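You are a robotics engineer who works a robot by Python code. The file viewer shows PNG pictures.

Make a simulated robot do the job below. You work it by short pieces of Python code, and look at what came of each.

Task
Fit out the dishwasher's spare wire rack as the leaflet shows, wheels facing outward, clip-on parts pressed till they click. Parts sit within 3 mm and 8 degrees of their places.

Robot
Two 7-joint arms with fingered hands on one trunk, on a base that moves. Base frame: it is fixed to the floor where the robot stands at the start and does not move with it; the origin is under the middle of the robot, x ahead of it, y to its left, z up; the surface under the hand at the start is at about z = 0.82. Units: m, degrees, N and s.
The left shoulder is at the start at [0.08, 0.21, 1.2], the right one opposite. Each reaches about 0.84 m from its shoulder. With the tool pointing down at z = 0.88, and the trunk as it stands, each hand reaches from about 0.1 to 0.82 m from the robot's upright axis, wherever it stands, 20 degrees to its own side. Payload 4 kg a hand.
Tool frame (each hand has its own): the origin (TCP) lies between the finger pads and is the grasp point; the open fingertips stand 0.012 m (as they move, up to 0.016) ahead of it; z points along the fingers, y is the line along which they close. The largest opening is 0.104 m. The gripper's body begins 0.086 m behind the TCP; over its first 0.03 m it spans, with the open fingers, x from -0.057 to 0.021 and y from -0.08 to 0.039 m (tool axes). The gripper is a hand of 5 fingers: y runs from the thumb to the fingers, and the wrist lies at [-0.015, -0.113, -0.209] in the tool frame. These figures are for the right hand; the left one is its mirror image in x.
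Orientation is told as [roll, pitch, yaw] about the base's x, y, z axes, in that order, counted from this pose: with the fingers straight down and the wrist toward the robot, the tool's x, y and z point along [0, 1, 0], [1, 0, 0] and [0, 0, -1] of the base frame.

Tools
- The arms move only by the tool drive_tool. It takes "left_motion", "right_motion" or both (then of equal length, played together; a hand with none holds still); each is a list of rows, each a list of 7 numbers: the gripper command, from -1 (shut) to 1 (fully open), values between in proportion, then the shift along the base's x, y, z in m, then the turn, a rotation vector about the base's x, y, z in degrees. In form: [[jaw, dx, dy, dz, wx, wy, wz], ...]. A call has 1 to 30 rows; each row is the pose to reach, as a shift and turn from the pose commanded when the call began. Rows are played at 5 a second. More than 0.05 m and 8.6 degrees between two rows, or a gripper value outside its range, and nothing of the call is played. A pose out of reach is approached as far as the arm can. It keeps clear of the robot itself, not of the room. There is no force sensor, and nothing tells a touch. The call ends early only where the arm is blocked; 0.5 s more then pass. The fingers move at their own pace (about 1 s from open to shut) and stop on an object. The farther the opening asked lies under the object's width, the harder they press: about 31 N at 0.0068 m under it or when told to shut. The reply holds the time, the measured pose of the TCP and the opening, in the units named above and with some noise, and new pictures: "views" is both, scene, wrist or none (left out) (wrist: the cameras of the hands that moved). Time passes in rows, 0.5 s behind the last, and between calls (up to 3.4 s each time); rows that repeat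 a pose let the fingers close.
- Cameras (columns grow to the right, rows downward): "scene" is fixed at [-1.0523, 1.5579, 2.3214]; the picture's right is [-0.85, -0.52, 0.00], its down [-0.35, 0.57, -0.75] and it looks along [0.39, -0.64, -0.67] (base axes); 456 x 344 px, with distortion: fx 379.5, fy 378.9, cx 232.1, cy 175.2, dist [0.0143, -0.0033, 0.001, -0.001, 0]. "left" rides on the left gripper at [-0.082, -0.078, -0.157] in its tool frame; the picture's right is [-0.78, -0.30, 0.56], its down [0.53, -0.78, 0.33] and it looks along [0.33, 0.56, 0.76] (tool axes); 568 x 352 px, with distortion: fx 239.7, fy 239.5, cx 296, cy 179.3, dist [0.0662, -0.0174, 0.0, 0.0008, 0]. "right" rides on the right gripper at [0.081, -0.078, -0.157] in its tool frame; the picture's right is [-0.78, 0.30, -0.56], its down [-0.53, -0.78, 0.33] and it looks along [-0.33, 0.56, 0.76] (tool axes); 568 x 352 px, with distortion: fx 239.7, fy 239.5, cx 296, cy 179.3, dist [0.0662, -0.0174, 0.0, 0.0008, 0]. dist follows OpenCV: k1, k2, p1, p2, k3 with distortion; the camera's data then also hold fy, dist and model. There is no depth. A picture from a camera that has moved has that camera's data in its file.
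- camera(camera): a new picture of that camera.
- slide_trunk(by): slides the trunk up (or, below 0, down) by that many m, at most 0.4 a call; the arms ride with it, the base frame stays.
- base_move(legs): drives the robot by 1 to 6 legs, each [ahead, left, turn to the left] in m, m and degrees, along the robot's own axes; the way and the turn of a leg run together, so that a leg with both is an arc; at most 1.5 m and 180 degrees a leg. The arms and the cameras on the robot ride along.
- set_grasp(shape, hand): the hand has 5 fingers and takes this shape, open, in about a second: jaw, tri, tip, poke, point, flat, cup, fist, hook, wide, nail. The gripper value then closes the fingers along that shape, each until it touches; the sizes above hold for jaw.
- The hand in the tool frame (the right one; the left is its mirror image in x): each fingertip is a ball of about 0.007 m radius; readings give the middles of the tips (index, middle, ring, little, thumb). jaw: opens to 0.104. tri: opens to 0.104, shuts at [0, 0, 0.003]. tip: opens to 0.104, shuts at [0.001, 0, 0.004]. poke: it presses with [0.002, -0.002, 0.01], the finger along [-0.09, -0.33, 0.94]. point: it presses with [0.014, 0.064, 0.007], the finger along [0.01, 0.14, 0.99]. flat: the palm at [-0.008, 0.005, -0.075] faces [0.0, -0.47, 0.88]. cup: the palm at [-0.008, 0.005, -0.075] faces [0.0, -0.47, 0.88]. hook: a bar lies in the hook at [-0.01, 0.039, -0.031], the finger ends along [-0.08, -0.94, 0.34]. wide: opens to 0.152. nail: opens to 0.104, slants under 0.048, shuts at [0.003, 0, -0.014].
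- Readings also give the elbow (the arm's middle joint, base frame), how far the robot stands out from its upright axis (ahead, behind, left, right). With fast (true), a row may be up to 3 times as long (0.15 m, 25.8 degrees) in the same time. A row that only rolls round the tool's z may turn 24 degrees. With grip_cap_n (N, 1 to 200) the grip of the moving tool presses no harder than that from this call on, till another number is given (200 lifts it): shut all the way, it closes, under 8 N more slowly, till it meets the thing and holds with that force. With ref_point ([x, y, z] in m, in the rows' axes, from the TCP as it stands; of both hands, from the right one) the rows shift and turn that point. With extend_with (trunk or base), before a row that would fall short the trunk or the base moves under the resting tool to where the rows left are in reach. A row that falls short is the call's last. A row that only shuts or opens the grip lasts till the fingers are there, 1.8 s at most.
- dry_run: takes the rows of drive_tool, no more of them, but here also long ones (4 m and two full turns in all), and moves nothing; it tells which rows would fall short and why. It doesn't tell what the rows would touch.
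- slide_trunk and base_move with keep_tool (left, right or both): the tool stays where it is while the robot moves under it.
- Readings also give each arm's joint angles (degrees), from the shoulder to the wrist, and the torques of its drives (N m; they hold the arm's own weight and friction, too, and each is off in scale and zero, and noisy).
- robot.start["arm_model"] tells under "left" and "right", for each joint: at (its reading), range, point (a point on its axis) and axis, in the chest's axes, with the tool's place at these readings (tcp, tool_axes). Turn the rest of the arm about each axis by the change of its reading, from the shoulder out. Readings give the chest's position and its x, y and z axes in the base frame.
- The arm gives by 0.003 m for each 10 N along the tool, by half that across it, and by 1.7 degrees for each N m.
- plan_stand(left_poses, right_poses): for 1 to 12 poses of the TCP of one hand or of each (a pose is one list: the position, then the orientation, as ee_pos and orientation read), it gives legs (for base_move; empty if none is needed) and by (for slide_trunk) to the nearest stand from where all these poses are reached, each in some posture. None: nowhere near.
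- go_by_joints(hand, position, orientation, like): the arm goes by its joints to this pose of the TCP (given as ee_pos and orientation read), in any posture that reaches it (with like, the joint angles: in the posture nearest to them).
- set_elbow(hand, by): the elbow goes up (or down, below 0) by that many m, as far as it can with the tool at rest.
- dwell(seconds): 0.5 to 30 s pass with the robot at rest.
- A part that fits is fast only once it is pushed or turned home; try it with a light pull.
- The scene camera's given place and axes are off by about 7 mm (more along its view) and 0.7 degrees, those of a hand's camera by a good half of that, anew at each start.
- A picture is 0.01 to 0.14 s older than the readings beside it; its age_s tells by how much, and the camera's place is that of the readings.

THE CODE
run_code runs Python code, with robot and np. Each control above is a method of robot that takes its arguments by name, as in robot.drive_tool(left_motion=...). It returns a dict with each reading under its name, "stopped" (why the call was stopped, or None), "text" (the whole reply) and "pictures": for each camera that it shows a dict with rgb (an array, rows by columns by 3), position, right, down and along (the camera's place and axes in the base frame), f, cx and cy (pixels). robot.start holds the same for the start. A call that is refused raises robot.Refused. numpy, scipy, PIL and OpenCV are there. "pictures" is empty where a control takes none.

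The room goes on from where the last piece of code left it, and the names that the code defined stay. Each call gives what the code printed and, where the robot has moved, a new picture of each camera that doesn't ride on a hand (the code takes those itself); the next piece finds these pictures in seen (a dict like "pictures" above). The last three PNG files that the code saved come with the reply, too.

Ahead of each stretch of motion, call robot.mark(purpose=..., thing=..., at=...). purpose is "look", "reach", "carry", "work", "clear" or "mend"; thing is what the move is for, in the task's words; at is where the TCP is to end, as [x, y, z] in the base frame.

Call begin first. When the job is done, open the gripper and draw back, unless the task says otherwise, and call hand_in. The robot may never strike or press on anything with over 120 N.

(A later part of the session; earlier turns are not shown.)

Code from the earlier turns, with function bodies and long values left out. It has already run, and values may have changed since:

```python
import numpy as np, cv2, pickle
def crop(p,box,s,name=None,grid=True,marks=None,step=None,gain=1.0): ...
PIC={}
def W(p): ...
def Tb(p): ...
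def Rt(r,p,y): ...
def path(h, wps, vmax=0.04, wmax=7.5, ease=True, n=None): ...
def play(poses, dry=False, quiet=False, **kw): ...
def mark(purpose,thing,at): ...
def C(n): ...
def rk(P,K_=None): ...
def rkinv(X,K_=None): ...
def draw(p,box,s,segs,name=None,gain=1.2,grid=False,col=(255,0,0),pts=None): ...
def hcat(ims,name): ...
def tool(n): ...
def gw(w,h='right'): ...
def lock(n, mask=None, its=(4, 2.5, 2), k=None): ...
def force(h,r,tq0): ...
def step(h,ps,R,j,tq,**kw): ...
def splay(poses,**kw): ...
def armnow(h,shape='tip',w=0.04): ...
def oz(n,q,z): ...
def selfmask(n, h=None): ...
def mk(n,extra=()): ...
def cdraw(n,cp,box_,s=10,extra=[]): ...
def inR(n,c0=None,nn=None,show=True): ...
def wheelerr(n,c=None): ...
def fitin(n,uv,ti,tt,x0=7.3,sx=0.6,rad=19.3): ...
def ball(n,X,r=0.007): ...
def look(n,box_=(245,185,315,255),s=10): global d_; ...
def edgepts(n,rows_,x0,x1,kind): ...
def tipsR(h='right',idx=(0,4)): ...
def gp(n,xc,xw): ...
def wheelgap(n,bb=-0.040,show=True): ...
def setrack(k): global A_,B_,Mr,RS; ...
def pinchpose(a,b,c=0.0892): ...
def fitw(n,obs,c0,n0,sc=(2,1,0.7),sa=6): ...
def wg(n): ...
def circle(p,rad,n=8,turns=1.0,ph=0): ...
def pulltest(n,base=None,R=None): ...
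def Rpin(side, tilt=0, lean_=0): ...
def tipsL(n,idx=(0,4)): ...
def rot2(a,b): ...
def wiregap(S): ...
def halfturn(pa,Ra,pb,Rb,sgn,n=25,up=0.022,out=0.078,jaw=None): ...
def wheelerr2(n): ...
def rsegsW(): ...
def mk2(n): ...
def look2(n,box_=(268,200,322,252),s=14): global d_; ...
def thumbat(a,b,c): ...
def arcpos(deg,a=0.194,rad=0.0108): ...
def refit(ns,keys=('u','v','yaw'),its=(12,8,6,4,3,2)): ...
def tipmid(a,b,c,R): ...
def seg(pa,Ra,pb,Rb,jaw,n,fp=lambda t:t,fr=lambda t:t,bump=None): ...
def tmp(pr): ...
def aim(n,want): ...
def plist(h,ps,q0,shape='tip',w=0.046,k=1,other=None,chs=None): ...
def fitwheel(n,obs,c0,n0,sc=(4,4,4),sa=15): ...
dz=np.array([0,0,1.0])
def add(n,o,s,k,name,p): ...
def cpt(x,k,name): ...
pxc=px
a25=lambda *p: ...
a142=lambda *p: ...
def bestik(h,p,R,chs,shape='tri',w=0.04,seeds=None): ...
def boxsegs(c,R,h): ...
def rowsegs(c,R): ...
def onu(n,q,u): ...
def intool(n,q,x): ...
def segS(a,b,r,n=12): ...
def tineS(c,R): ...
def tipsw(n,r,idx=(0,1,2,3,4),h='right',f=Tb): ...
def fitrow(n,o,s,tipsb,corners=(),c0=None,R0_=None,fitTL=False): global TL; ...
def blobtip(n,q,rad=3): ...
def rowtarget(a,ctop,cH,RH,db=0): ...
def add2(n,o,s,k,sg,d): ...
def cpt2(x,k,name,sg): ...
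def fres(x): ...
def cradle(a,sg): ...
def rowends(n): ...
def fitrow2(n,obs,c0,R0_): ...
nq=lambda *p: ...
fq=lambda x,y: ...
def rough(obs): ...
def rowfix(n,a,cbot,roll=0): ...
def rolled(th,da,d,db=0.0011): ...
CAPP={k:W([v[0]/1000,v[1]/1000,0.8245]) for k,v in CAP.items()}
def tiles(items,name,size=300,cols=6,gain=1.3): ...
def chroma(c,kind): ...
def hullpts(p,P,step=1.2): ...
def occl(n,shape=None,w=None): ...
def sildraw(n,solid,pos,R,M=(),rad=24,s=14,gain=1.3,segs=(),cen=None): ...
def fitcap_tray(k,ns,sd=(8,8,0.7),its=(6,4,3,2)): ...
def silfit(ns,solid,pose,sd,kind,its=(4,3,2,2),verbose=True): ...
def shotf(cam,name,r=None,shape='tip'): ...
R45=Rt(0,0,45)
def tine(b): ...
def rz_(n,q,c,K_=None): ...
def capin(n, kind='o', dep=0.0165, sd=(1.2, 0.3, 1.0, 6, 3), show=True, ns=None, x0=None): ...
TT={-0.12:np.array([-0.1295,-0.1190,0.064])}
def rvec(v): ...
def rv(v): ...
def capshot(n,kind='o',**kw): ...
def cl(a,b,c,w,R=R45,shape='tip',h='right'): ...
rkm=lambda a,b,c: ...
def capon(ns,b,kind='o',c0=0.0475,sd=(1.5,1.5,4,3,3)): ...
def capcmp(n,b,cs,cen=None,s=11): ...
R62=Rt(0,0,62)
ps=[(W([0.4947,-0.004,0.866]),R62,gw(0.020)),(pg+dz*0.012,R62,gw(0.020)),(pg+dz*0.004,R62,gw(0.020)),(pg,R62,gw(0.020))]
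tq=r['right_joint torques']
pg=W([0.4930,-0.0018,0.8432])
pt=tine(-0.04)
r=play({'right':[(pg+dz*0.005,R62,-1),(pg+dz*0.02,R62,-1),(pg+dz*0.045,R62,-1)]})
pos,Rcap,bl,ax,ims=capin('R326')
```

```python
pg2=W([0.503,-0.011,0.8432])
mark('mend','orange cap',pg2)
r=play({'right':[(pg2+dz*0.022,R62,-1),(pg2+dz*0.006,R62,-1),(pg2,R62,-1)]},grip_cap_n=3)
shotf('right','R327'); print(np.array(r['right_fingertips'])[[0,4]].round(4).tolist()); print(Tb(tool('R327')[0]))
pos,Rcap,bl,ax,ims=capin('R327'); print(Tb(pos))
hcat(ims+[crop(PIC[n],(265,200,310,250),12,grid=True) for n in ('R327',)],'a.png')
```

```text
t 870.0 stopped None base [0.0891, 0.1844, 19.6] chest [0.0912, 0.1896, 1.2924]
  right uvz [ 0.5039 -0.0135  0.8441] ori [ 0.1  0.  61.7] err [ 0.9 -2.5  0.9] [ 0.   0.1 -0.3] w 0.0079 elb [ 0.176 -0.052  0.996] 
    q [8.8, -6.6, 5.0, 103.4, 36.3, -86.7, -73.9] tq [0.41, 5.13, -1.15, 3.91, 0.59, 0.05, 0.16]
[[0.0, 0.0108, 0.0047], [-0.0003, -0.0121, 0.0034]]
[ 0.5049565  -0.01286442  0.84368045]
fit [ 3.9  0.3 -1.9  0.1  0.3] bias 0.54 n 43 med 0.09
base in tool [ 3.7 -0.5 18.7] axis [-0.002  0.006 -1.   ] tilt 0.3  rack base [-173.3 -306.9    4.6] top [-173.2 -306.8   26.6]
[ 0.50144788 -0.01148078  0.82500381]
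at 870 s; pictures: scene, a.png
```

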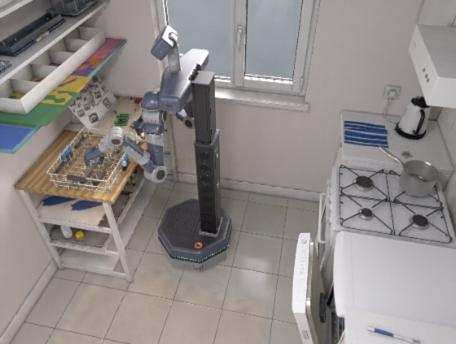

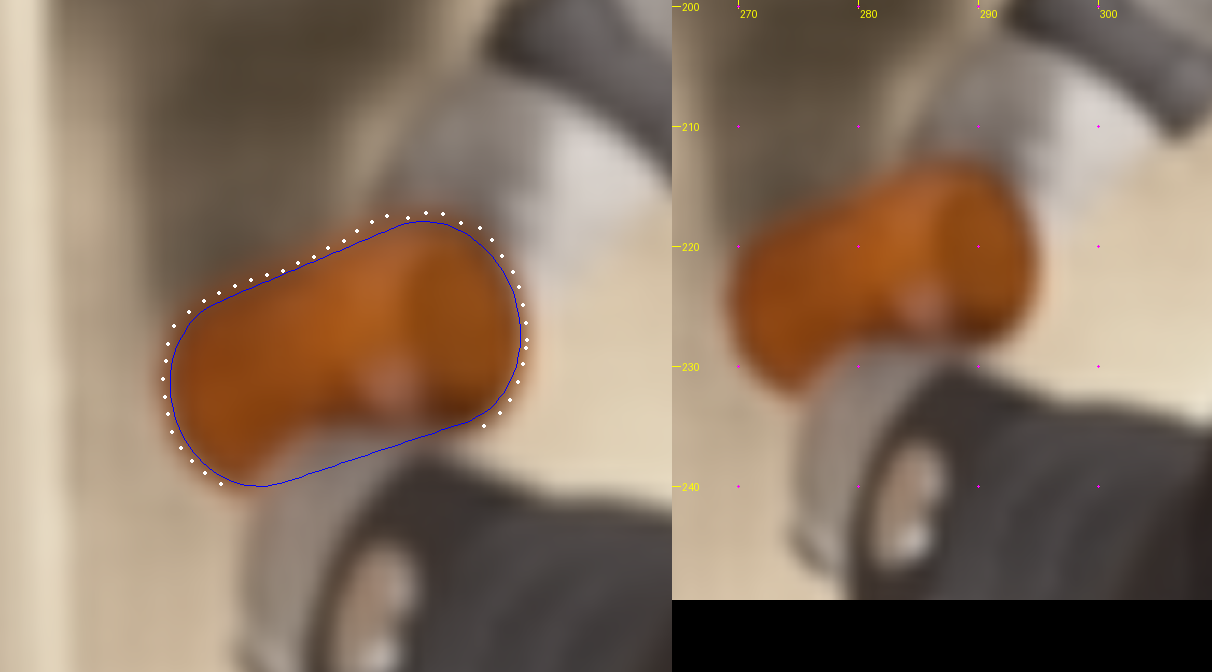

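```python
pg3=pg2+R62@np.array([0.0027,0,0])
r=play({'right':[(pg2,R62,gw(0.020)),(pg3,R62,gw(0.020))]},grip_cap_n=4)
shotf('right','R328'); print(np.array(r['right_fingertips'])[[0,4]].round(4).tolist())
CAPP['o1']=W([0.5014,-0.0115,0.8245])
def captray(k,n,sd=(8,8,0.05)):
    pos,ims=fitcap_tray(k,[n],sd); tp,tR=tool(n); bl=tR.T@(pos-tp); print('in tool',(bl*1000).round(1)); return pos,bl,ims
pos,bl,ims=captray('o1','R328')
hcat(ims+[crop(PIC[n],(265,200,310,250),12,grid=True) for n in ('R328',)],'a.png')
```

```text
t 871.7 stopped None base [0.0891, 0.1844, 19.6] chest [0.0912, 0.1896, 1.2924]
  right uvz [ 0.5027 -0.0132  0.8426] ori [ 0.   0.  61.7] err [ 2.1 -3.4 -0.6] [ 0.   0.  -0.3] w 0.0193 elb [ 0.173 -0.052  0.999] 
    q [8.8, -7.1, 4.9, 103.8, 36.3, -86.4, -73.9] tq [0.33, 5.09, -1.28, 3.97, 0.72, 0.13, 0.24]
[[-0.0003, 0.017, 0.0042], [0.0003, -0.0181, 0.0028]]
fit [-2.   1.3  0. ] bias 0.62 n 52 med 0.11
o1 [499.4 -10.2 824.5]
in tool [ 1.5 -0.3 18.3]
at 872 s; pictures: scene, a.png
```

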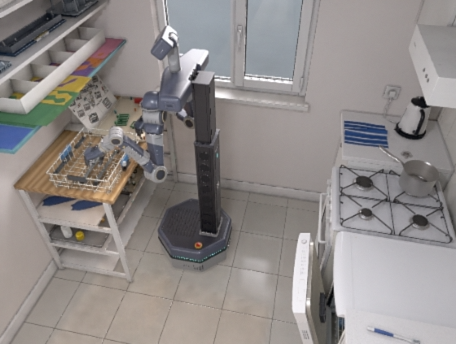

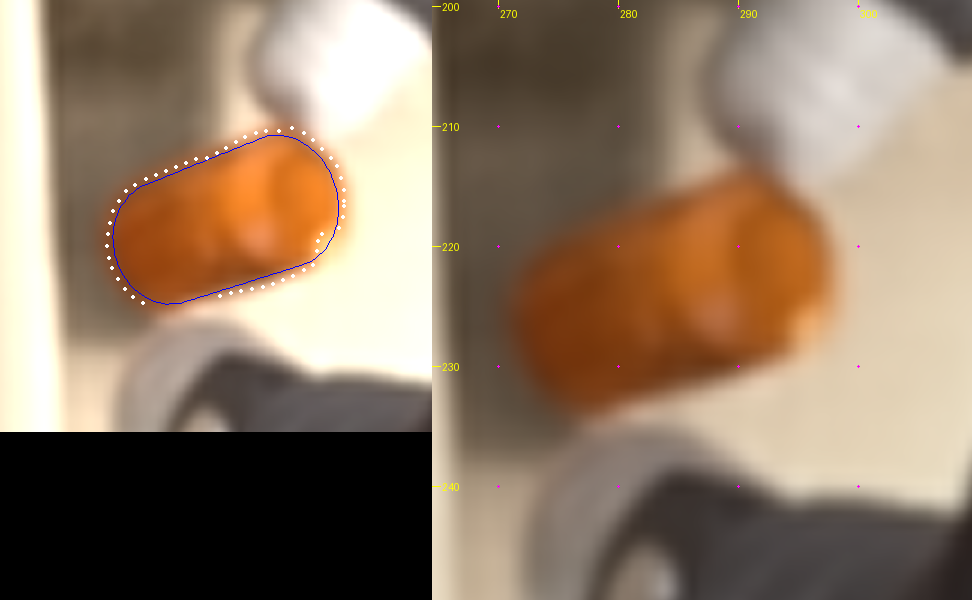

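```python
pg3=pg3+R62@np.array([0.0008,0.0003,0])
mark('carry','orange cap',pt+dz*0.006)
r=play({'right':[(pg3,R62,-1),(pg3,R62,-1),(pg3+dz*0.005,R62,-1),(pg3+dz*0.02,R62,-1),(pg3+dz*0.045,R62,-1)]},grip_cap_n=4)
shotf('right','R329'); print(np.array(r['right_fingertips'])[[0,4]].round(4).tolist())
pos,Rcap,bl,ax,ims=capin('R329')
hcat(ims+[crop(PIC[n],(265,200,310,250),12,grid=True) for n in ('R329','R315')],'a.png')
TT[-0.04]=np.array([-0.1292,-0.0396,0.064])
wps=[(W([0.505,-0.005,0.95]),R62,-1),(W([0.52,0.04,0.985]),Rt(0,0,58),-1),(pt+dz*0.10,R45,-1),(pt+dz*0.032,R45,-1)]
ps=path('right',wps)
q=plist('right',ps,r['right_joint angles'],'tip',0.012,2,armnow('left'))
plist('right',[(pt+dz*z,R45) for z in (0.01,0.0)],q,'tip',0.012,1,armnow('left'))
```

```text
t 873.6 stopped None base [0.0891, 0.1844, 19.6] chest [0.0913, 0.1897, 1.2924]
  right uvz [ 0.4999 -0.0113  0.8869] ori [ 0.   0.  61.7] err [-0.2 -2.2 -1.3] [ 0.   0.  -0.3] w 0.0049 elb [ 0.18  -0.053  0.996] 
    q [8.7, -5.1, 5.1, 111.1, 36.1, -94.0, -68.7] tq [0.96, 4.97, -0.96, 3.55, 0.85, -0.01, 0.2]
[[0.0014, 0.0099, 0.0047], [0.0003, -0.0131, 0.0032]]
fit [ 0.7  0.2 -3.7  2.1  3. ] bias 0.22 n 38 med 0.07
base in tool [ 2.  -2.1 16.8] axis [-0.037  0.052 -0.998] tilt 3.6  rack base [-179.  -306.5   51.2] top [-177.7 -305.9   73.2]
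0 [-173. -303.   86.] room 0.277 tab 0.076 rackH 0.041 wireH -2.900 rackA 0.191 oth 0.358 e 0.000 [  8.  -3.   5. 113.  36. -97. -66.]
2 [-161. -278.  148.] room 0.250 tab 0.137 rackH 0.046 wireH 24.900 rackA 0.193 oth 0.360 e 0.001 [   5.    5.    2.  119.   34. -104.  -51.]
4 [-148. -211.  164.] room 0.238 tab 0.154 rackH 0.039 wireH 44.700 rackA 0.174 oth 0.317 e 0.001 [ -5.   9.  -6. 120.  26. -99. -33.]
6 [-140. -138.  164.] room 0.235 tab 0.154 rackH 0.039 wireH 47.800 rackA 0.151 oth 0.252 e 0.001 [-16.  13. -12. 115.  16. -92. -16.]
8 [-131.  -64.  164.] room 0.233 tab 0.153 rackH 0.038 wireH 51.700 rackA 0.130 oth 0.196 e 0.001 [-26.  20. -17. 106.   8. -88.  -0.]
10 [-129.  -40.  114.] room 0.260 tab 0.104 rackH -0.007 wireH 25.100 rackA 0.116 oth 0.194 e 0.001 [-28.  18. -18.  98.   4. -78.   3.]
11 [-129.  -40.   96.] room 0.267 tab 0.085 rackH -0.009 wireH 18.900 rackA 0.109 oth 0.201 e 0.000 [-28.  16. -19.  96.   4. -74.   3.]
0 [-129.  -40.   74.] room 0.276 tab 0.063 rackH -0.012 wireH 12.300 rackA 0.099 oth 0.207 e 0.000 [-28.  14. -19.  93.   3. -70.   2.]
1 [-129.  -40.   64.] room 0.280 tab 0.053 rackH -0.014 wireH 8.500 rackA 0.094 oth 0.210 e 0.000 [-28.  14. -19.  92.   3. -68.   2.]
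at 874 s; pictures: scene, a.png
```

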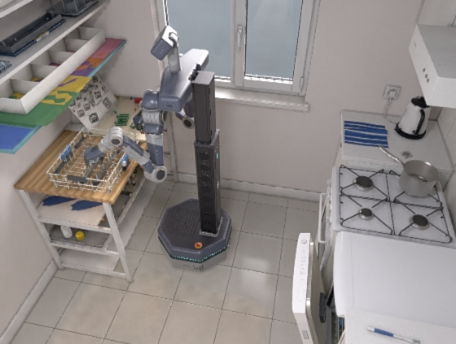

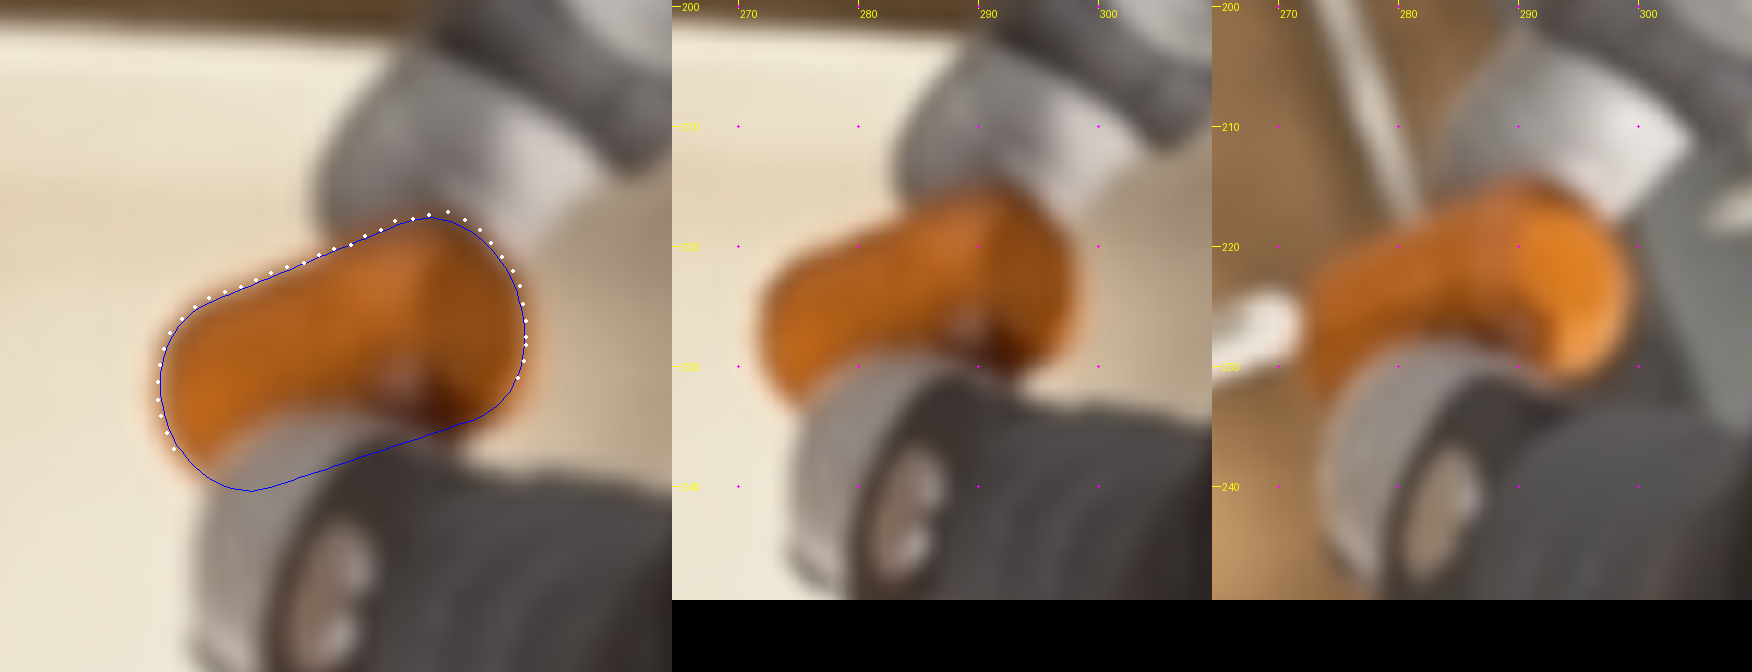

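```python
p1=rkm(-127,-38.3,87)
wps=[(W([0.505,-0.005,0.95]),R62,-1),(W([0.52,0.04,0.985]),Rt(0,0,58),-1),(p1+dz*0.075,R45,-1),(p1+dz*0.012,R45,-1)]
ps=path('right',wps)+[(p1,R45,-1)]
r=splay({'right':ps})
print(np.array(r['right_fingertips'])[[0,4]].round(4).tolist())
pos,Rcap,bl,ax,ims=capshot('R330')
def tinedraw(n,b,s=12):
    return draw(C(n),(245,195,315,255),s,[(rk([TT[b][0],TT[b][1],0.02]),rk(TT[b]))],gain=1.0)
hcat(ims+[tinedraw('R330',-0.04)],'a.png')
```

```text
t 876.7 stopped None base [0.0891, 0.1844, 19.6] chest [0.0918, 0.1896, 1.2928]
  right uvz [0.5391 0.2556 0.9046] ori [ 0.   0.3 45.1] err [-0.8 -2.8 -2.8] [-0.2  0.2  0.1] w 0.0046 elb [ 0.287 -0.043  0.996] 
    q [-26.0, 14.8, -20.5, 95.3, 3.6, -72.2, 2.8] tq [0.7, 8.81, -0.34, 4.37, -0.14, 0.54, 0.21]
[[0.0009, 0.0109, 0.0044], [-0.0004, -0.0131, 0.0046]]
lock R330 370 med 0.18 [-0.5 -1.5 -1.2] [-0.06 -0.1  -0.06]
tcp [-128.6  -41.2   83.6]
fit [ 0.3  0.2 -2.9  1.8  2.3] bias 0.69 n 36 med 0.13
base in tool [ 0.9 -1.5 18. ] axis [-0.032  0.04  -0.999] tilt 3.0  rack base [-130.3  -41.5   65.5] top [-129.2  -41.4   87.5]
at 877 s; pictures: scene, a.png
```

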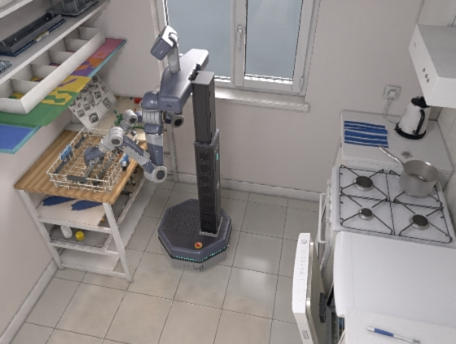

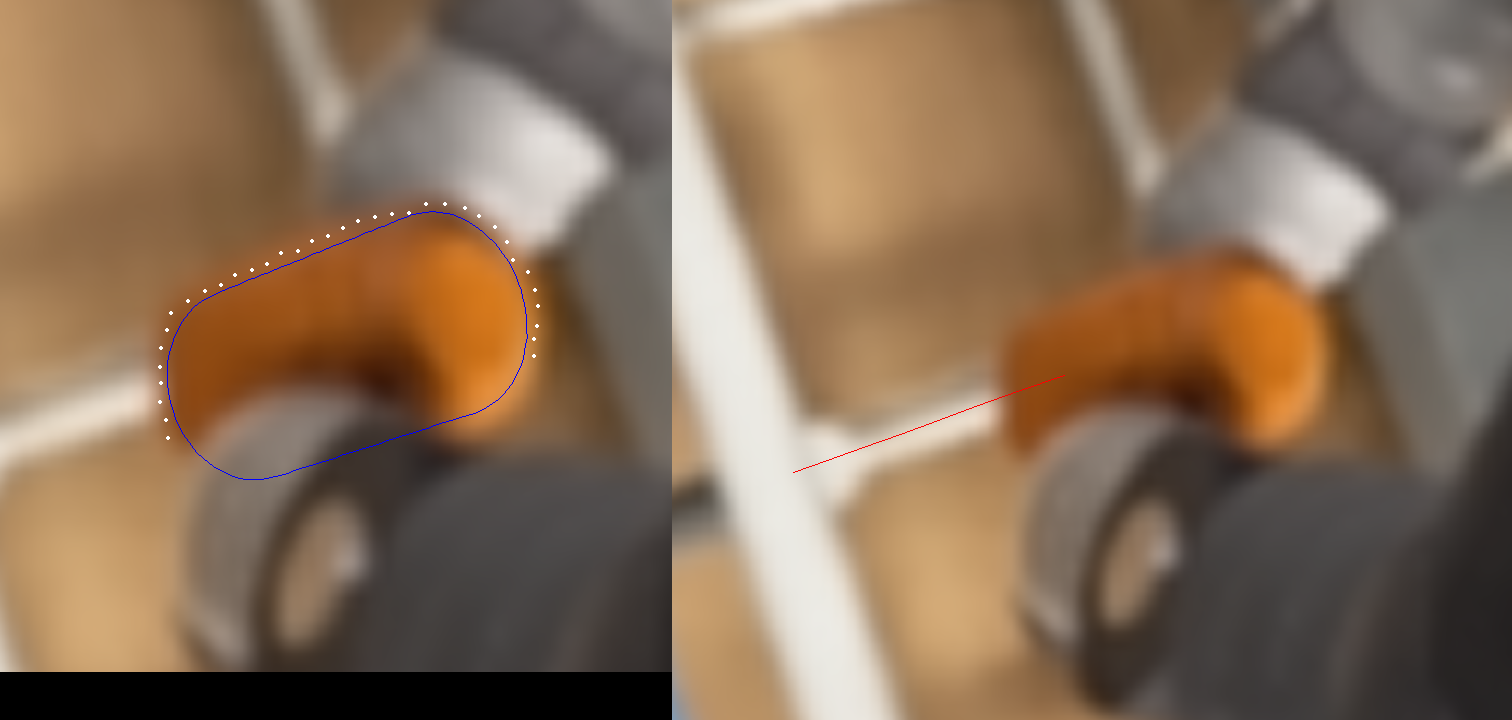

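```python
p2=p1+rv([0.0011,0.0016,0])
tq=r['right_joint torques']
r=step('right',[p2,p2-dz*0.003,p2-dz*0.007,p2-dz*0.010],R45,-1,tq)
print(np.array(r['right_fingertips'])[[0,4]].round(4).tolist())
pos,Rcap,bl,ax,ims=capshot('R331')
hcat(ims+[tinedraw('R331',-0.04)],'a.png')
```

```text
cmd [-125.9  -36.7   77. ] act [-127.2  -37.    74.9] F [-0.4 -0.1  0.1] w 0.0046 0.032 None
[[0.0009, 0.0109, 0.0044], [-0.0004, -0.0131, 0.0046]]
lock R331 348 med 0.19 [ 0.7 -1.4 -0.2] [ 0.01 -0.02 -0.07]
tcp [-126.5  -38.5   74.7]
fit [ 0.4  0.2 -3.1  2.5  3.3] bias 0.47 n 38 med 0.17
base in tool [ 1.3 -1.7 17.8] axis [-0.044  0.057 -0.997] tilt 4.2  rack base [-128.6  -38.7   56.9] top [-127.   -38.5   78.8]
at 878 s; pictures: scene, a.png
```

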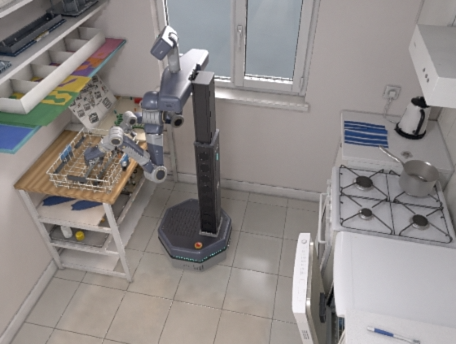

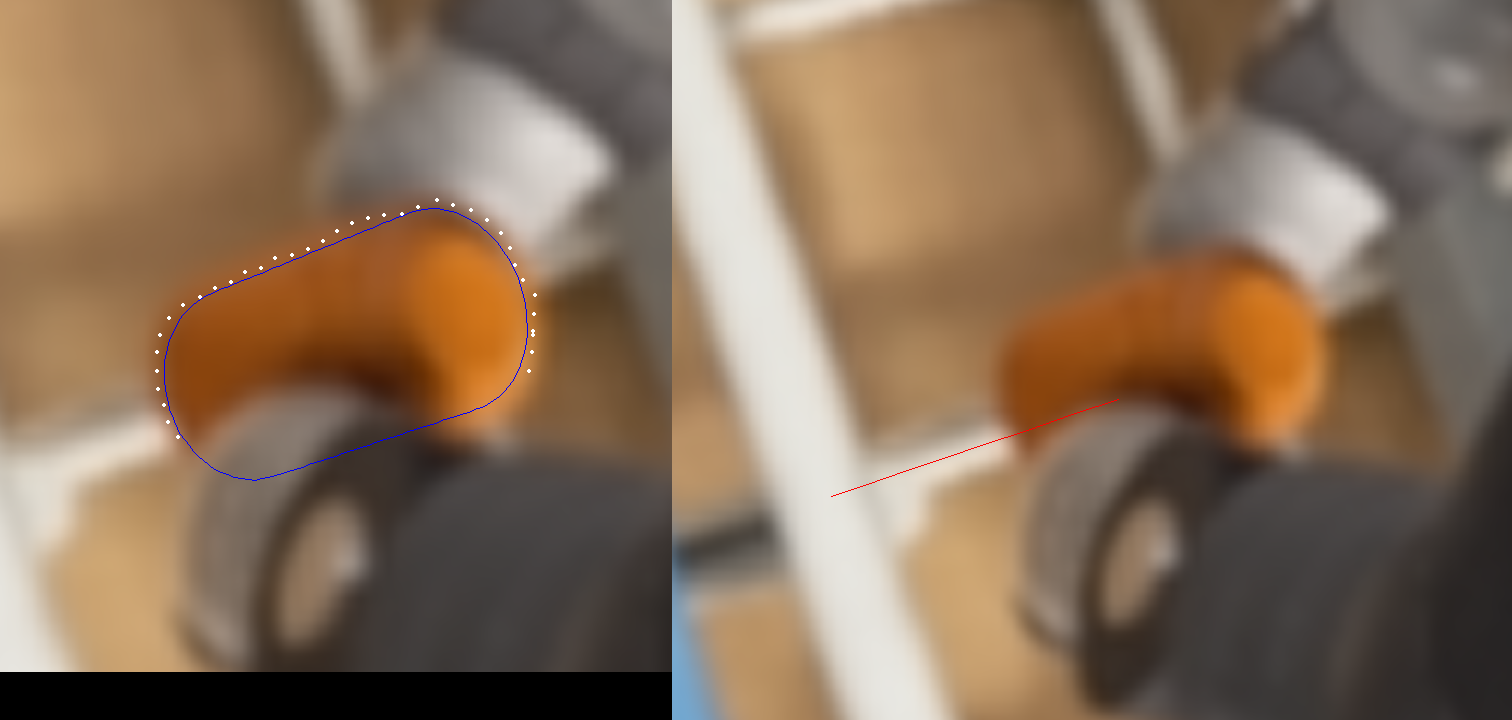

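```python
mark('work','orange cap',rkm(-126,-37,66))
p2=p2+rv([-0.0004,-0.0007,0])
r=step('right',[p2-dz*0.014,p2-dz*0.018,p2-dz*0.021],R45,-1,tq)
r=step('right',[p2-dz*0.023,p2-dz*0.025],R45,-1,tq)
print(np.array(r['right_fingertips'])[[0,4]].round(4).tolist())
pos,Rcap,bl,ax,ims=capshot('R332',sd=(1.2,0.3,3,6,3))
r=step('right',[p2-dz*0.020,p2-dz*0.016,p2-dz*0.013],R45,-1,tq)
print(np.array(r['right_fingertips'])[[0,4]].round(4).tolist())
pos,Rcap,bl,ax,ims2=capshot('R333',sd=(1.2,0.3,3,6,3))
hcat(ims+ims2,'a.png')
```

```text
cmd [-126.3  -37.4   66. ] act [-126.4  -37.6   66.1] F [-0.2  0.3  2.2] w 0.0047 0.032 None
cmd [-126.3  -37.4   62. ] act [-126.5  -37.3   63.9] F [-0.7 -0.5  4.8] w 0.0048 0.032 None
[[0.0009, 0.0109, 0.0044], [-0.0007, -0.0127, 0.0027]]
lock R332 335 med 0.16 [ 0.2 -1.3 -0.7] [-0.01 -0.03 -0.05]
tcp [-126.4  -38.6   63.2]
fit [ 0.6  0.1 -4.   1.9  2.6] bias 0.31 n 36 med 0.22
base in tool [ 1.1 -1.4 16.1] axis [-0.033  0.045 -0.998] tilt 3.1  rack base [-128.1  -38.7   47.1] top [-127.   -38.6   69.1]
cmd [-126.3  -37.4   74. ] act [-126.   -38.8   74. ] F [-0.2 -0.1  0.1] w 0.0041 0.032 None
[[0.0009, 0.0105, 0.0049], [-0.0007, -0.0127, 0.0027]]
lock R333 349 med 0.18 [-0.5 -0.7 -1.9] [-0.04 -0.05  0.06]
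tcp [-126.5  -39.5   72.1]
fit [ 1.   0.1 -3.1  2.7  4.2] bias 0.4 n 37 med 0.08
base in tool [ 1.7 -2.  17.2] axis [-0.047  0.073 -0.996] tilt 4.9  rack base [-129.1  -39.7   54.9] top [-127.2  -39.3   76.9]
at 880 s; pictures: scene, a.png
```

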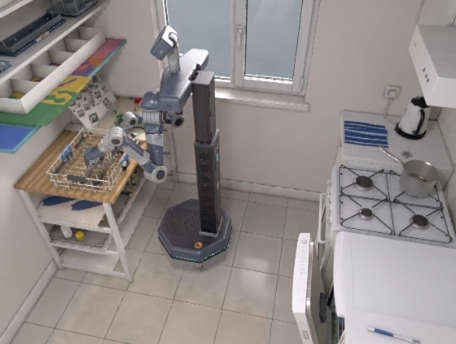

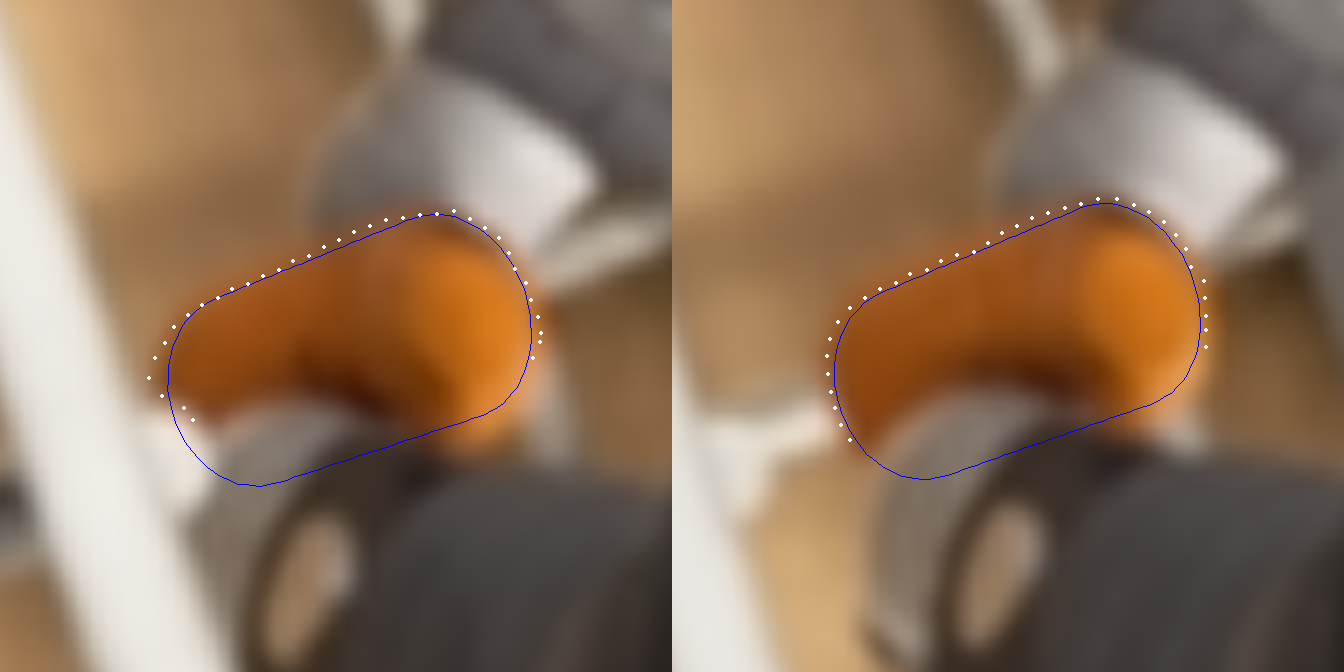

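```python
pb=rkm(-126.9,-37.8,0)
r=step('right',[pb+dz*0.070,pb+dz*0.067,pb+dz*0.066,pb+dz*0.060,pb+dz*0.055],R45,-1,tq,grip_cap_n=9)
print(np.array(r['right_fingertips'])[[0,4]].round(4).tolist())
pos,Rcap,bl,ax,ims=capshot('R334',sd=(1.2,0.3,3,6,3))
hcat(ims+[crop(PIC['R334'],(250,195,320,255),11,grid=False)],'a.png')
```

```text
cmd [-126.9  -37.8   55. ] act [-125.9  -36.6   59.1] F [-0.4 -0.3  7.9] w 0.0054 0.032 None
[[0.0008, 0.0085, 0.0037], [0.0006, -0.0119, 0.0031]]
lock R334 333 med 0.19 [-0.4 -1.8 -0.6] [0.02 0.05 0.02]
tcp [-126.4  -38.4   58.5]
fit [ 0.8  0.1 -9.4  1.6  4.8] bias 0.29 n 32 med 0.18
base in tool [ 1.7 -2.2 10.5] axis [-0.027  0.084 -0.996] tilt 4.8  rack base [-129.1  -38.7   48. ] top [-127.4  -37.9   69.9]
at 882 s; pictures: scene, a.png
```

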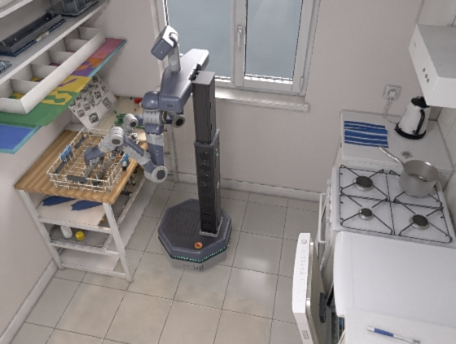

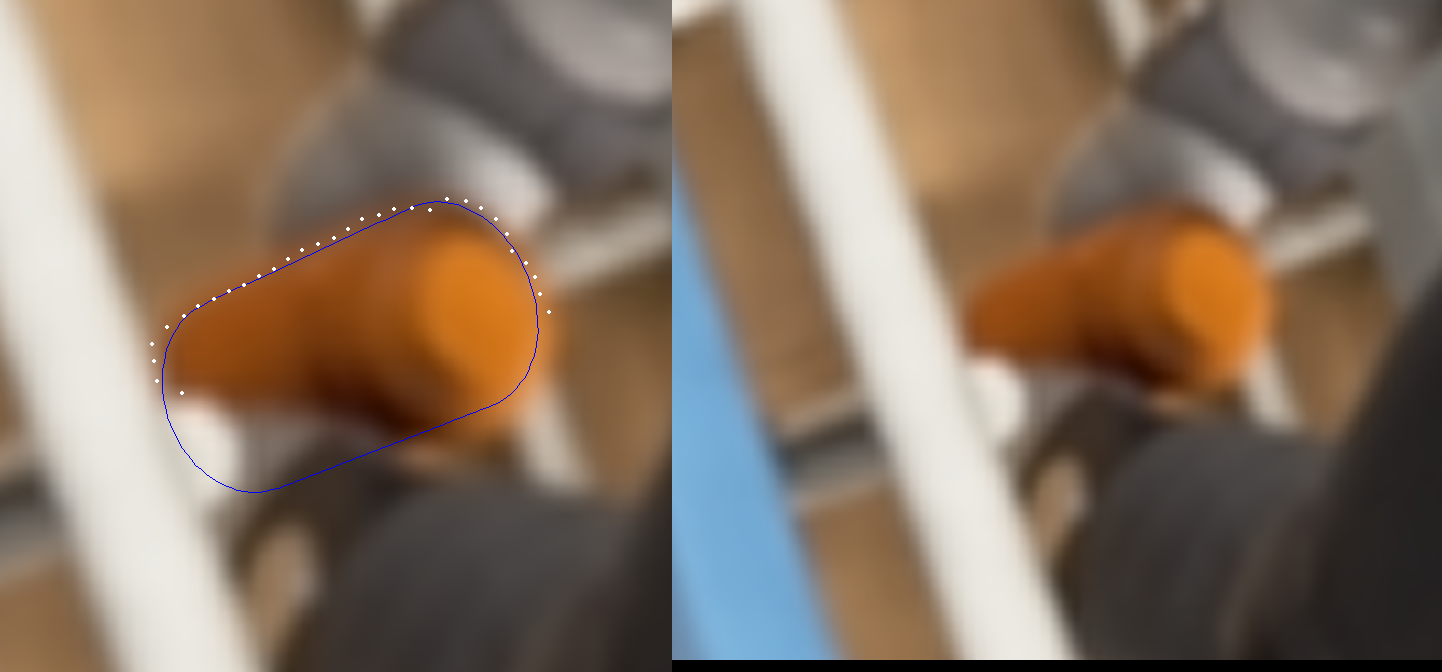

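```python
r=step('right',[pb+dz*0.060,pb+dz*0.064,pb+dz*0.067],R45,-1,tq,grip_cap_n=5)
print(np.array(r['right_fingertips'])[[0,4]].round(4).tolist())
pos,Rcap,bl,ax,ims=capshot('R335',dep=0.008,sd=(1.2,0.3,4,6,3))
hcat(ims+[crop(PIC['R335'],(250,195,320,255),11,grid=False)],'a.png')
```

```text
cmd [-126.9  -37.8   67. ] act [-127.4  -37.7   63.5] F [ 0.7 -0.3 -4.6] w 0.0052 0.032 None
[[0.0007, 0.0109, 0.0048], [0.0006, -0.0119, 0.0031]]
lock R335 335 med 0.19 [ 0.2 -1.1 -1.3] [-0.04  0.   -0.02]
tcp [-127.2  -38.9   62.1]
fit [ 0.3 -0.   2.3  1.6  1.8] bias 0.22 n 35 med 0.22
base in tool [ 1.3 -0.9 14.2] axis [-0.029  0.031 -0.999] tilt 2.6  rack base [-128.7  -38.6   47.9] top [-127.8  -38.5   69.9]
at 883 s; pictures: scene, a.png
```

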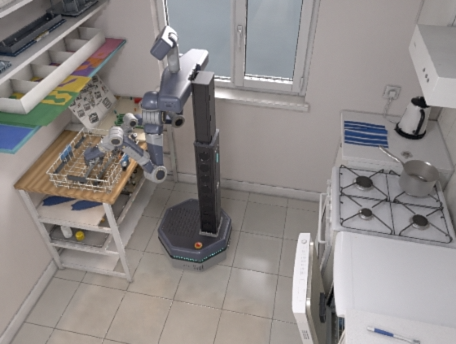

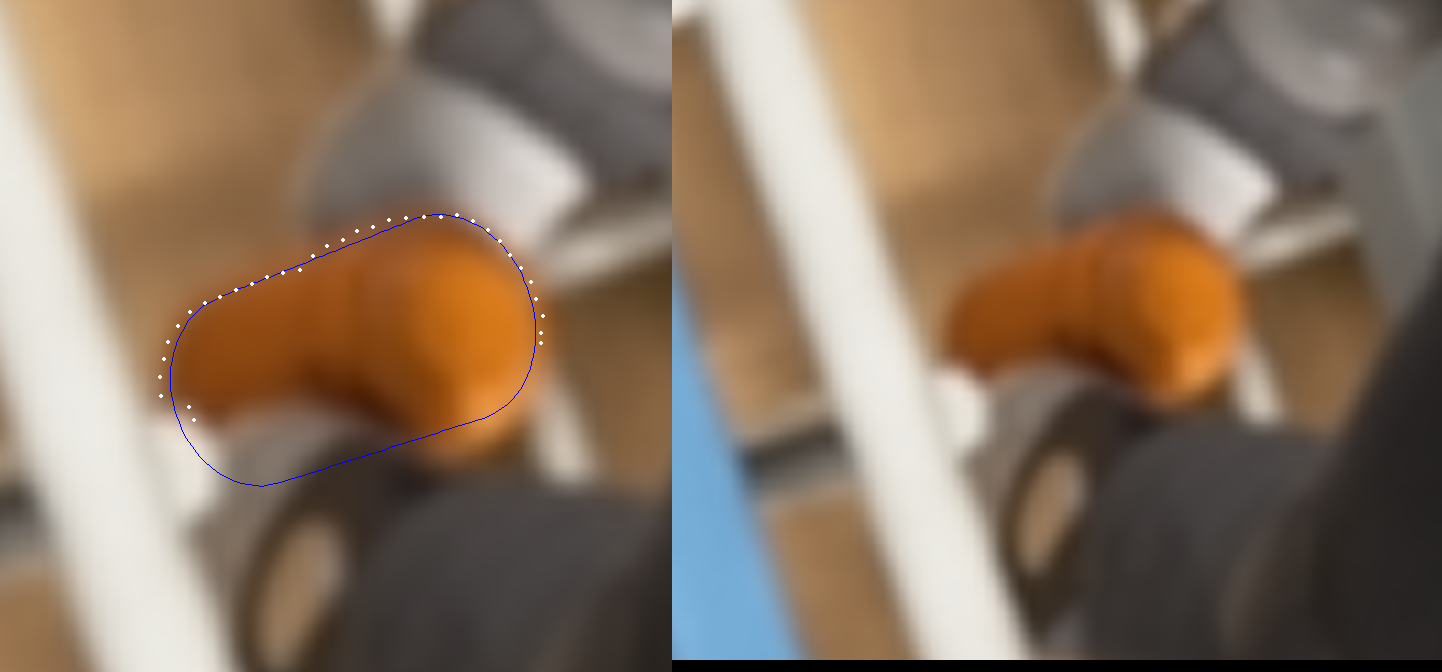

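```python
mark('clear','orange cap',rkm(-127,-38,112))
pb2=rkm(-127.0,-117.6,0); jo=gw(0.024)
ps=[(pb+dz*0.064,R45,jo),(pb+dz*0.072,R45,jo),(pb+dz*0.095,R45,jo),(rkm(-127,-46,118),R45,jo)]
r=play({'right':ps},quiet=True)
mark('reach','orange cap',pb2+dz*0.067)
ps=[(rkm(-127,-78,122),R45,jo),(rkm(-127,-110,118),R45,jo),(pb2+dz*0.097,R45,jo),(pb2+dz*0.076,R45,jo),(pb2+dz*0.068,R45,jo)]
r=play({'right':ps})
shotf('right','R336'); lock('R336',mk('R336'),its=(5,3,2,2)); tipsw('R336',r,(0,4),f=rkinv); print((rkinv(tool('R336')[0])*1000).round(1))
hcat(capcmp('R336',-0.12,[0.048])+[crop(PIC['R336'],(180,110,340,280),4,grid=False)],'a.png')
```

```text
t 885.5 stopped None base [0.0891, 0.1844, 19.6] chest [0.0908, 0.1883, 1.2916]
  right uvz [0.5425 0.1767 0.8888] ori [ 0.   0.2 45.1] err [ 0.3 -2.4  0.4] [-0.1  0.1  0.1] w 0.0233 elb [ 0.237 -0.066  0.991] 
    q [-16.5, 4.6, -15.3, 102.3, 9.2, -70.7, -12.9] tq [0.9, 7.63, -0.63, 4.26, 0.2, 0.52, 0.16]
lock R336 385 med 0.15 [-0.  -1.7 -0.9] [ 0.03 -0.08  0.  ]
[[-113.3, -107.2, 62.0], [-141.2, -134.9, 63.1]]
[-127.2 -120.6   66.3]
at 885 s; pictures: scene, a.png
```

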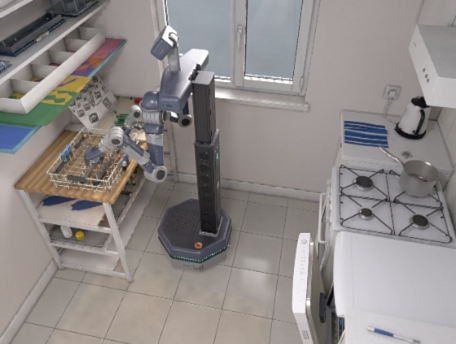

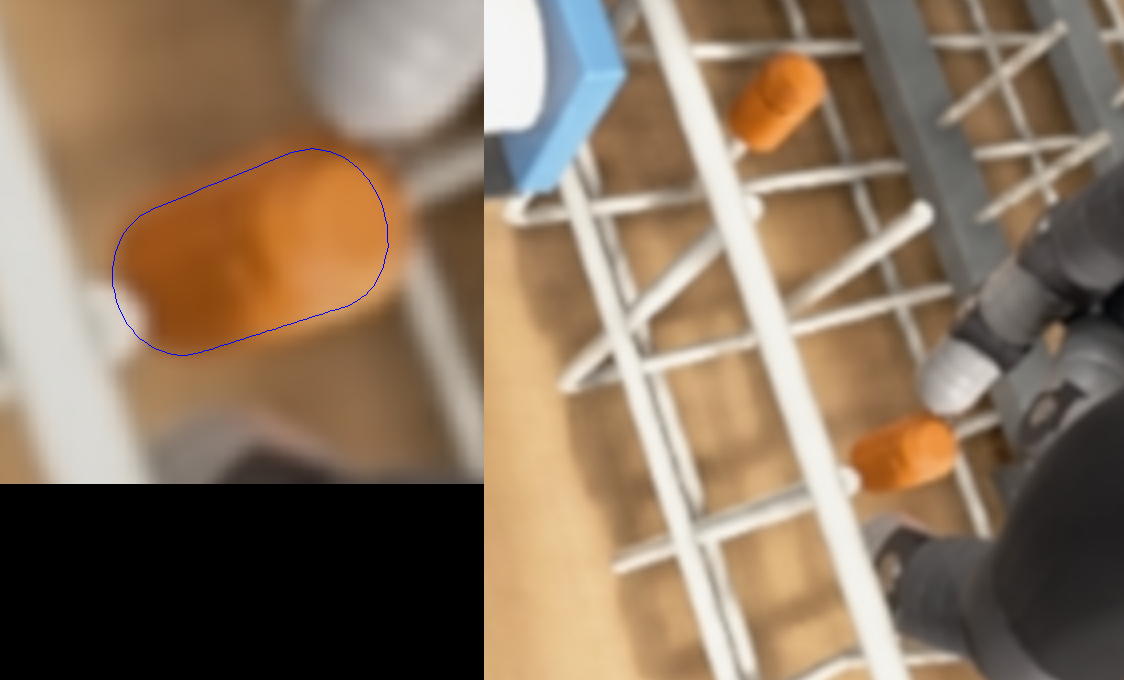

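```python
pb2=rkm(-126.5,-115.9,0)
mark('work','orange cap',pb2+dz*0.066)
r=play({'right':[(pb2+dz*0.065,R45,gw(0.018)),(pb2+dz*0.064,R45,-1),(pb2+dz*0.064,R45,-1)]},grip_cap_n=5,quiet=True)
tq=r['right_joint torques']; print(np.array(r['right_fingertips'])[[0,4]].round(4).tolist())
pos,Rcap,bl,ax,ims=capshot('R337',dep=0.012,sd=(1.2,0.3,4,6,3))
r=step('right',[pb2+dz*0.068,pb2+dz*0.071],R45,-1,tq)
print(np.array(r['right_fingertips'])[[0,4]].round(4).tolist())
pos,Rcap,bl,ax,ims2=capshot('R338',dep=0.012,sd=(1.2,0.3,4,6,3))
hcat(ims+ims2,'a.png')
```

```text
[[0.0011, 0.0105, 0.0053], [0.0003, -0.0139, 0.0024]]
lock R337 381 med 0.17 [ 0.  -0.7 -1.3] [ 0.11 -0.02 -0.06]
tcp [-126.4 -118.4   62.6]
fit [ 0.5  0.  -1.9  1.1  1.1] bias 0.36 n 35 med 0.24
base in tool [ 1.4 -1.9 14. ] axis [-0.019  0.019 -1.   ] tilt 1.6  rack base [-128.7 -118.7   48.7] top [-128.1 -118.7   70.7]
cmd [-126.5 -115.9   71. ] act [-127.3 -117.2   70.6] F [ 0.3 -0.3 -1.3] w 0.0071 0.032 None
[[0.0017, 0.0114, 0.0048], [0.0003, -0.0116, 0.0026]]
lock R338 394 med 0.15 [ 0.3 -0.7 -0.6] [ 0.03  0.01 -0.01]
tcp [-127.  -117.8   70. ]
fit [-0.7 -0.1  1.  -2.   3.6] bias 0.47 n 37 med 0.12
base in tool [-0.1 -1.  16.6] axis [ 0.035  0.063 -0.997] tilt 4.1  rack base [-127.7 -118.6   53.4] top [-127.2 -117.1   75.4]
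at 887 s; pictures: scene, a.png
```

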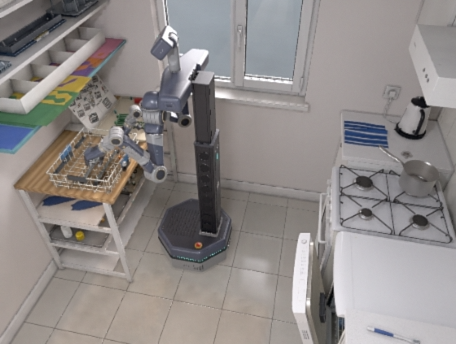

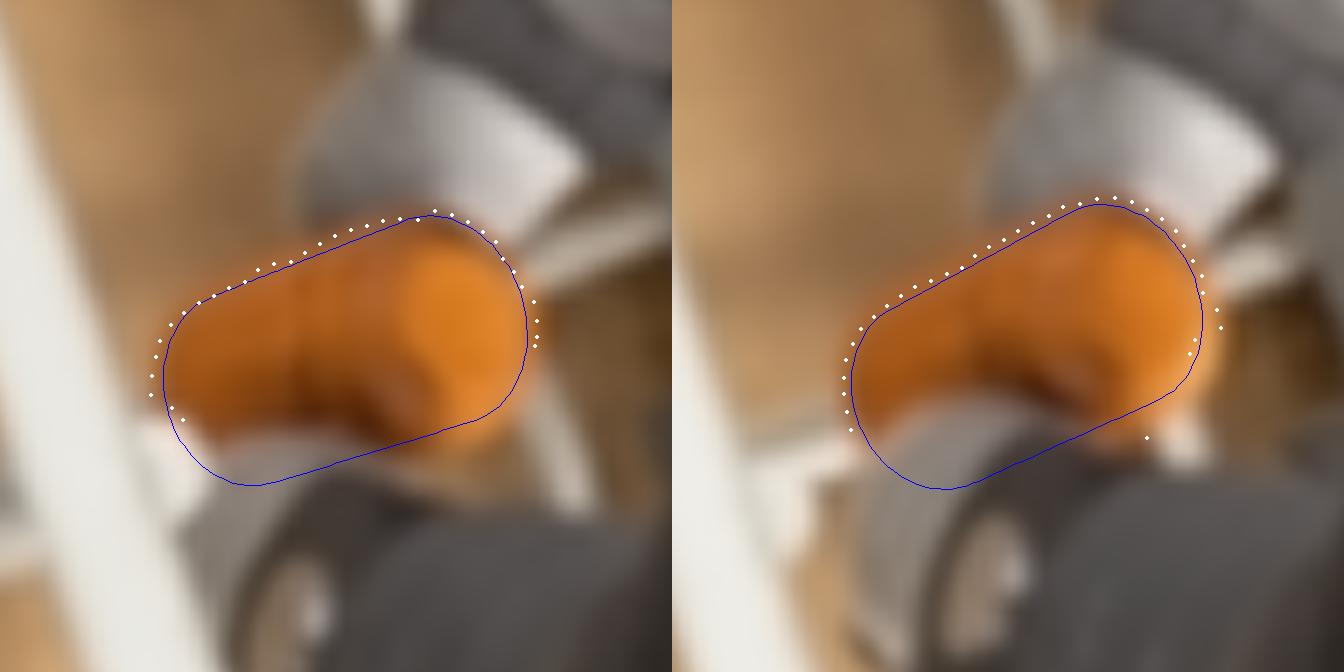

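```python
pb2=rkm(-125.9,-116.8,0)
r=step('right',[pb2+dz*0.074,pb2+dz*0.069,pb2+dz*0.065,pb2+dz*0.059,pb2+dz*0.054],R45,-1,tq,grip_cap_n=9)
print(np.array(r['right_fingertips'])[[0,4]].round(4).tolist())
pos,Rcap,bl,ax,ims=capshot('R339',dep=0.008,sd=(1.2,0.3,4,6,3))
ft=np.array(r['right_fingertips'])
if ft[0,1]-ft[4,1]>0.018:
    r=step('right',[pb2+dz*0.059,pb2+dz*0.063,pb2+dz*0.066],R45,-1,tq,grip_cap_n=5)
    print(np.array(r['right_fingertips'])[[0,4]].round(4).tolist())
    pos,Rcap,bl,ax,ims2=capshot('R340',dep=0.010,sd=(1.2,0.3,4,6,3)); ims+=ims2
hcat(ims,'a.png')
```

```text
cmd [-125.9 -116.8   54. ] act [-125.7 -116.7   58.2] F [-1.5 -0.1  8. ] w 0.0079 0.032 None
[[0.0012, 0.0093, 0.0026], [0.0004, -0.0125, 0.0035]]
lock R339 375 med 0.16 [ 0.4 -1.6 -0.7] [ 0.15 -0.04  0.01]
tcp [-125.3 -118.3   57.5]
fit [ 0.6  0.  -0.4  3.   2.6] bias 0.2 n 33 med 0.18
base in tool [ 1.8 -1.9 10.6] axis [-0.052  0.044 -0.998] tilt 3.7  rack base [-127.9 -118.3   46.9] top [-126.5 -118.6   68.8]
cmd [-125.9 -116.8   66. ] act [-126.  -116.9   62.9] F [-0.7 -0.9 -4.9] w 0.0059 0.032 None
[[0.0013, 0.0097, 0.0037], [0.0004, -0.0125, 0.0035]]
lock R340 385 med 0.16 [-0.2 -1.6 -1.2] [ 0.1  -0.01  0.02]
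tcp [-126.2 -118.5   61.7]
fit [ 0.3 -0.   0.4  1.1  2.3] bias 0.34 n 34 med 0.14
base in tool [ 1.4 -1.8 14. ] axis [-0.02   0.041 -0.999] tilt 2.7  rack base [-128.6 -118.8   47.7] top [-127.6 -118.5   69.6]
at 890 s; pictures: scene, a.png
```

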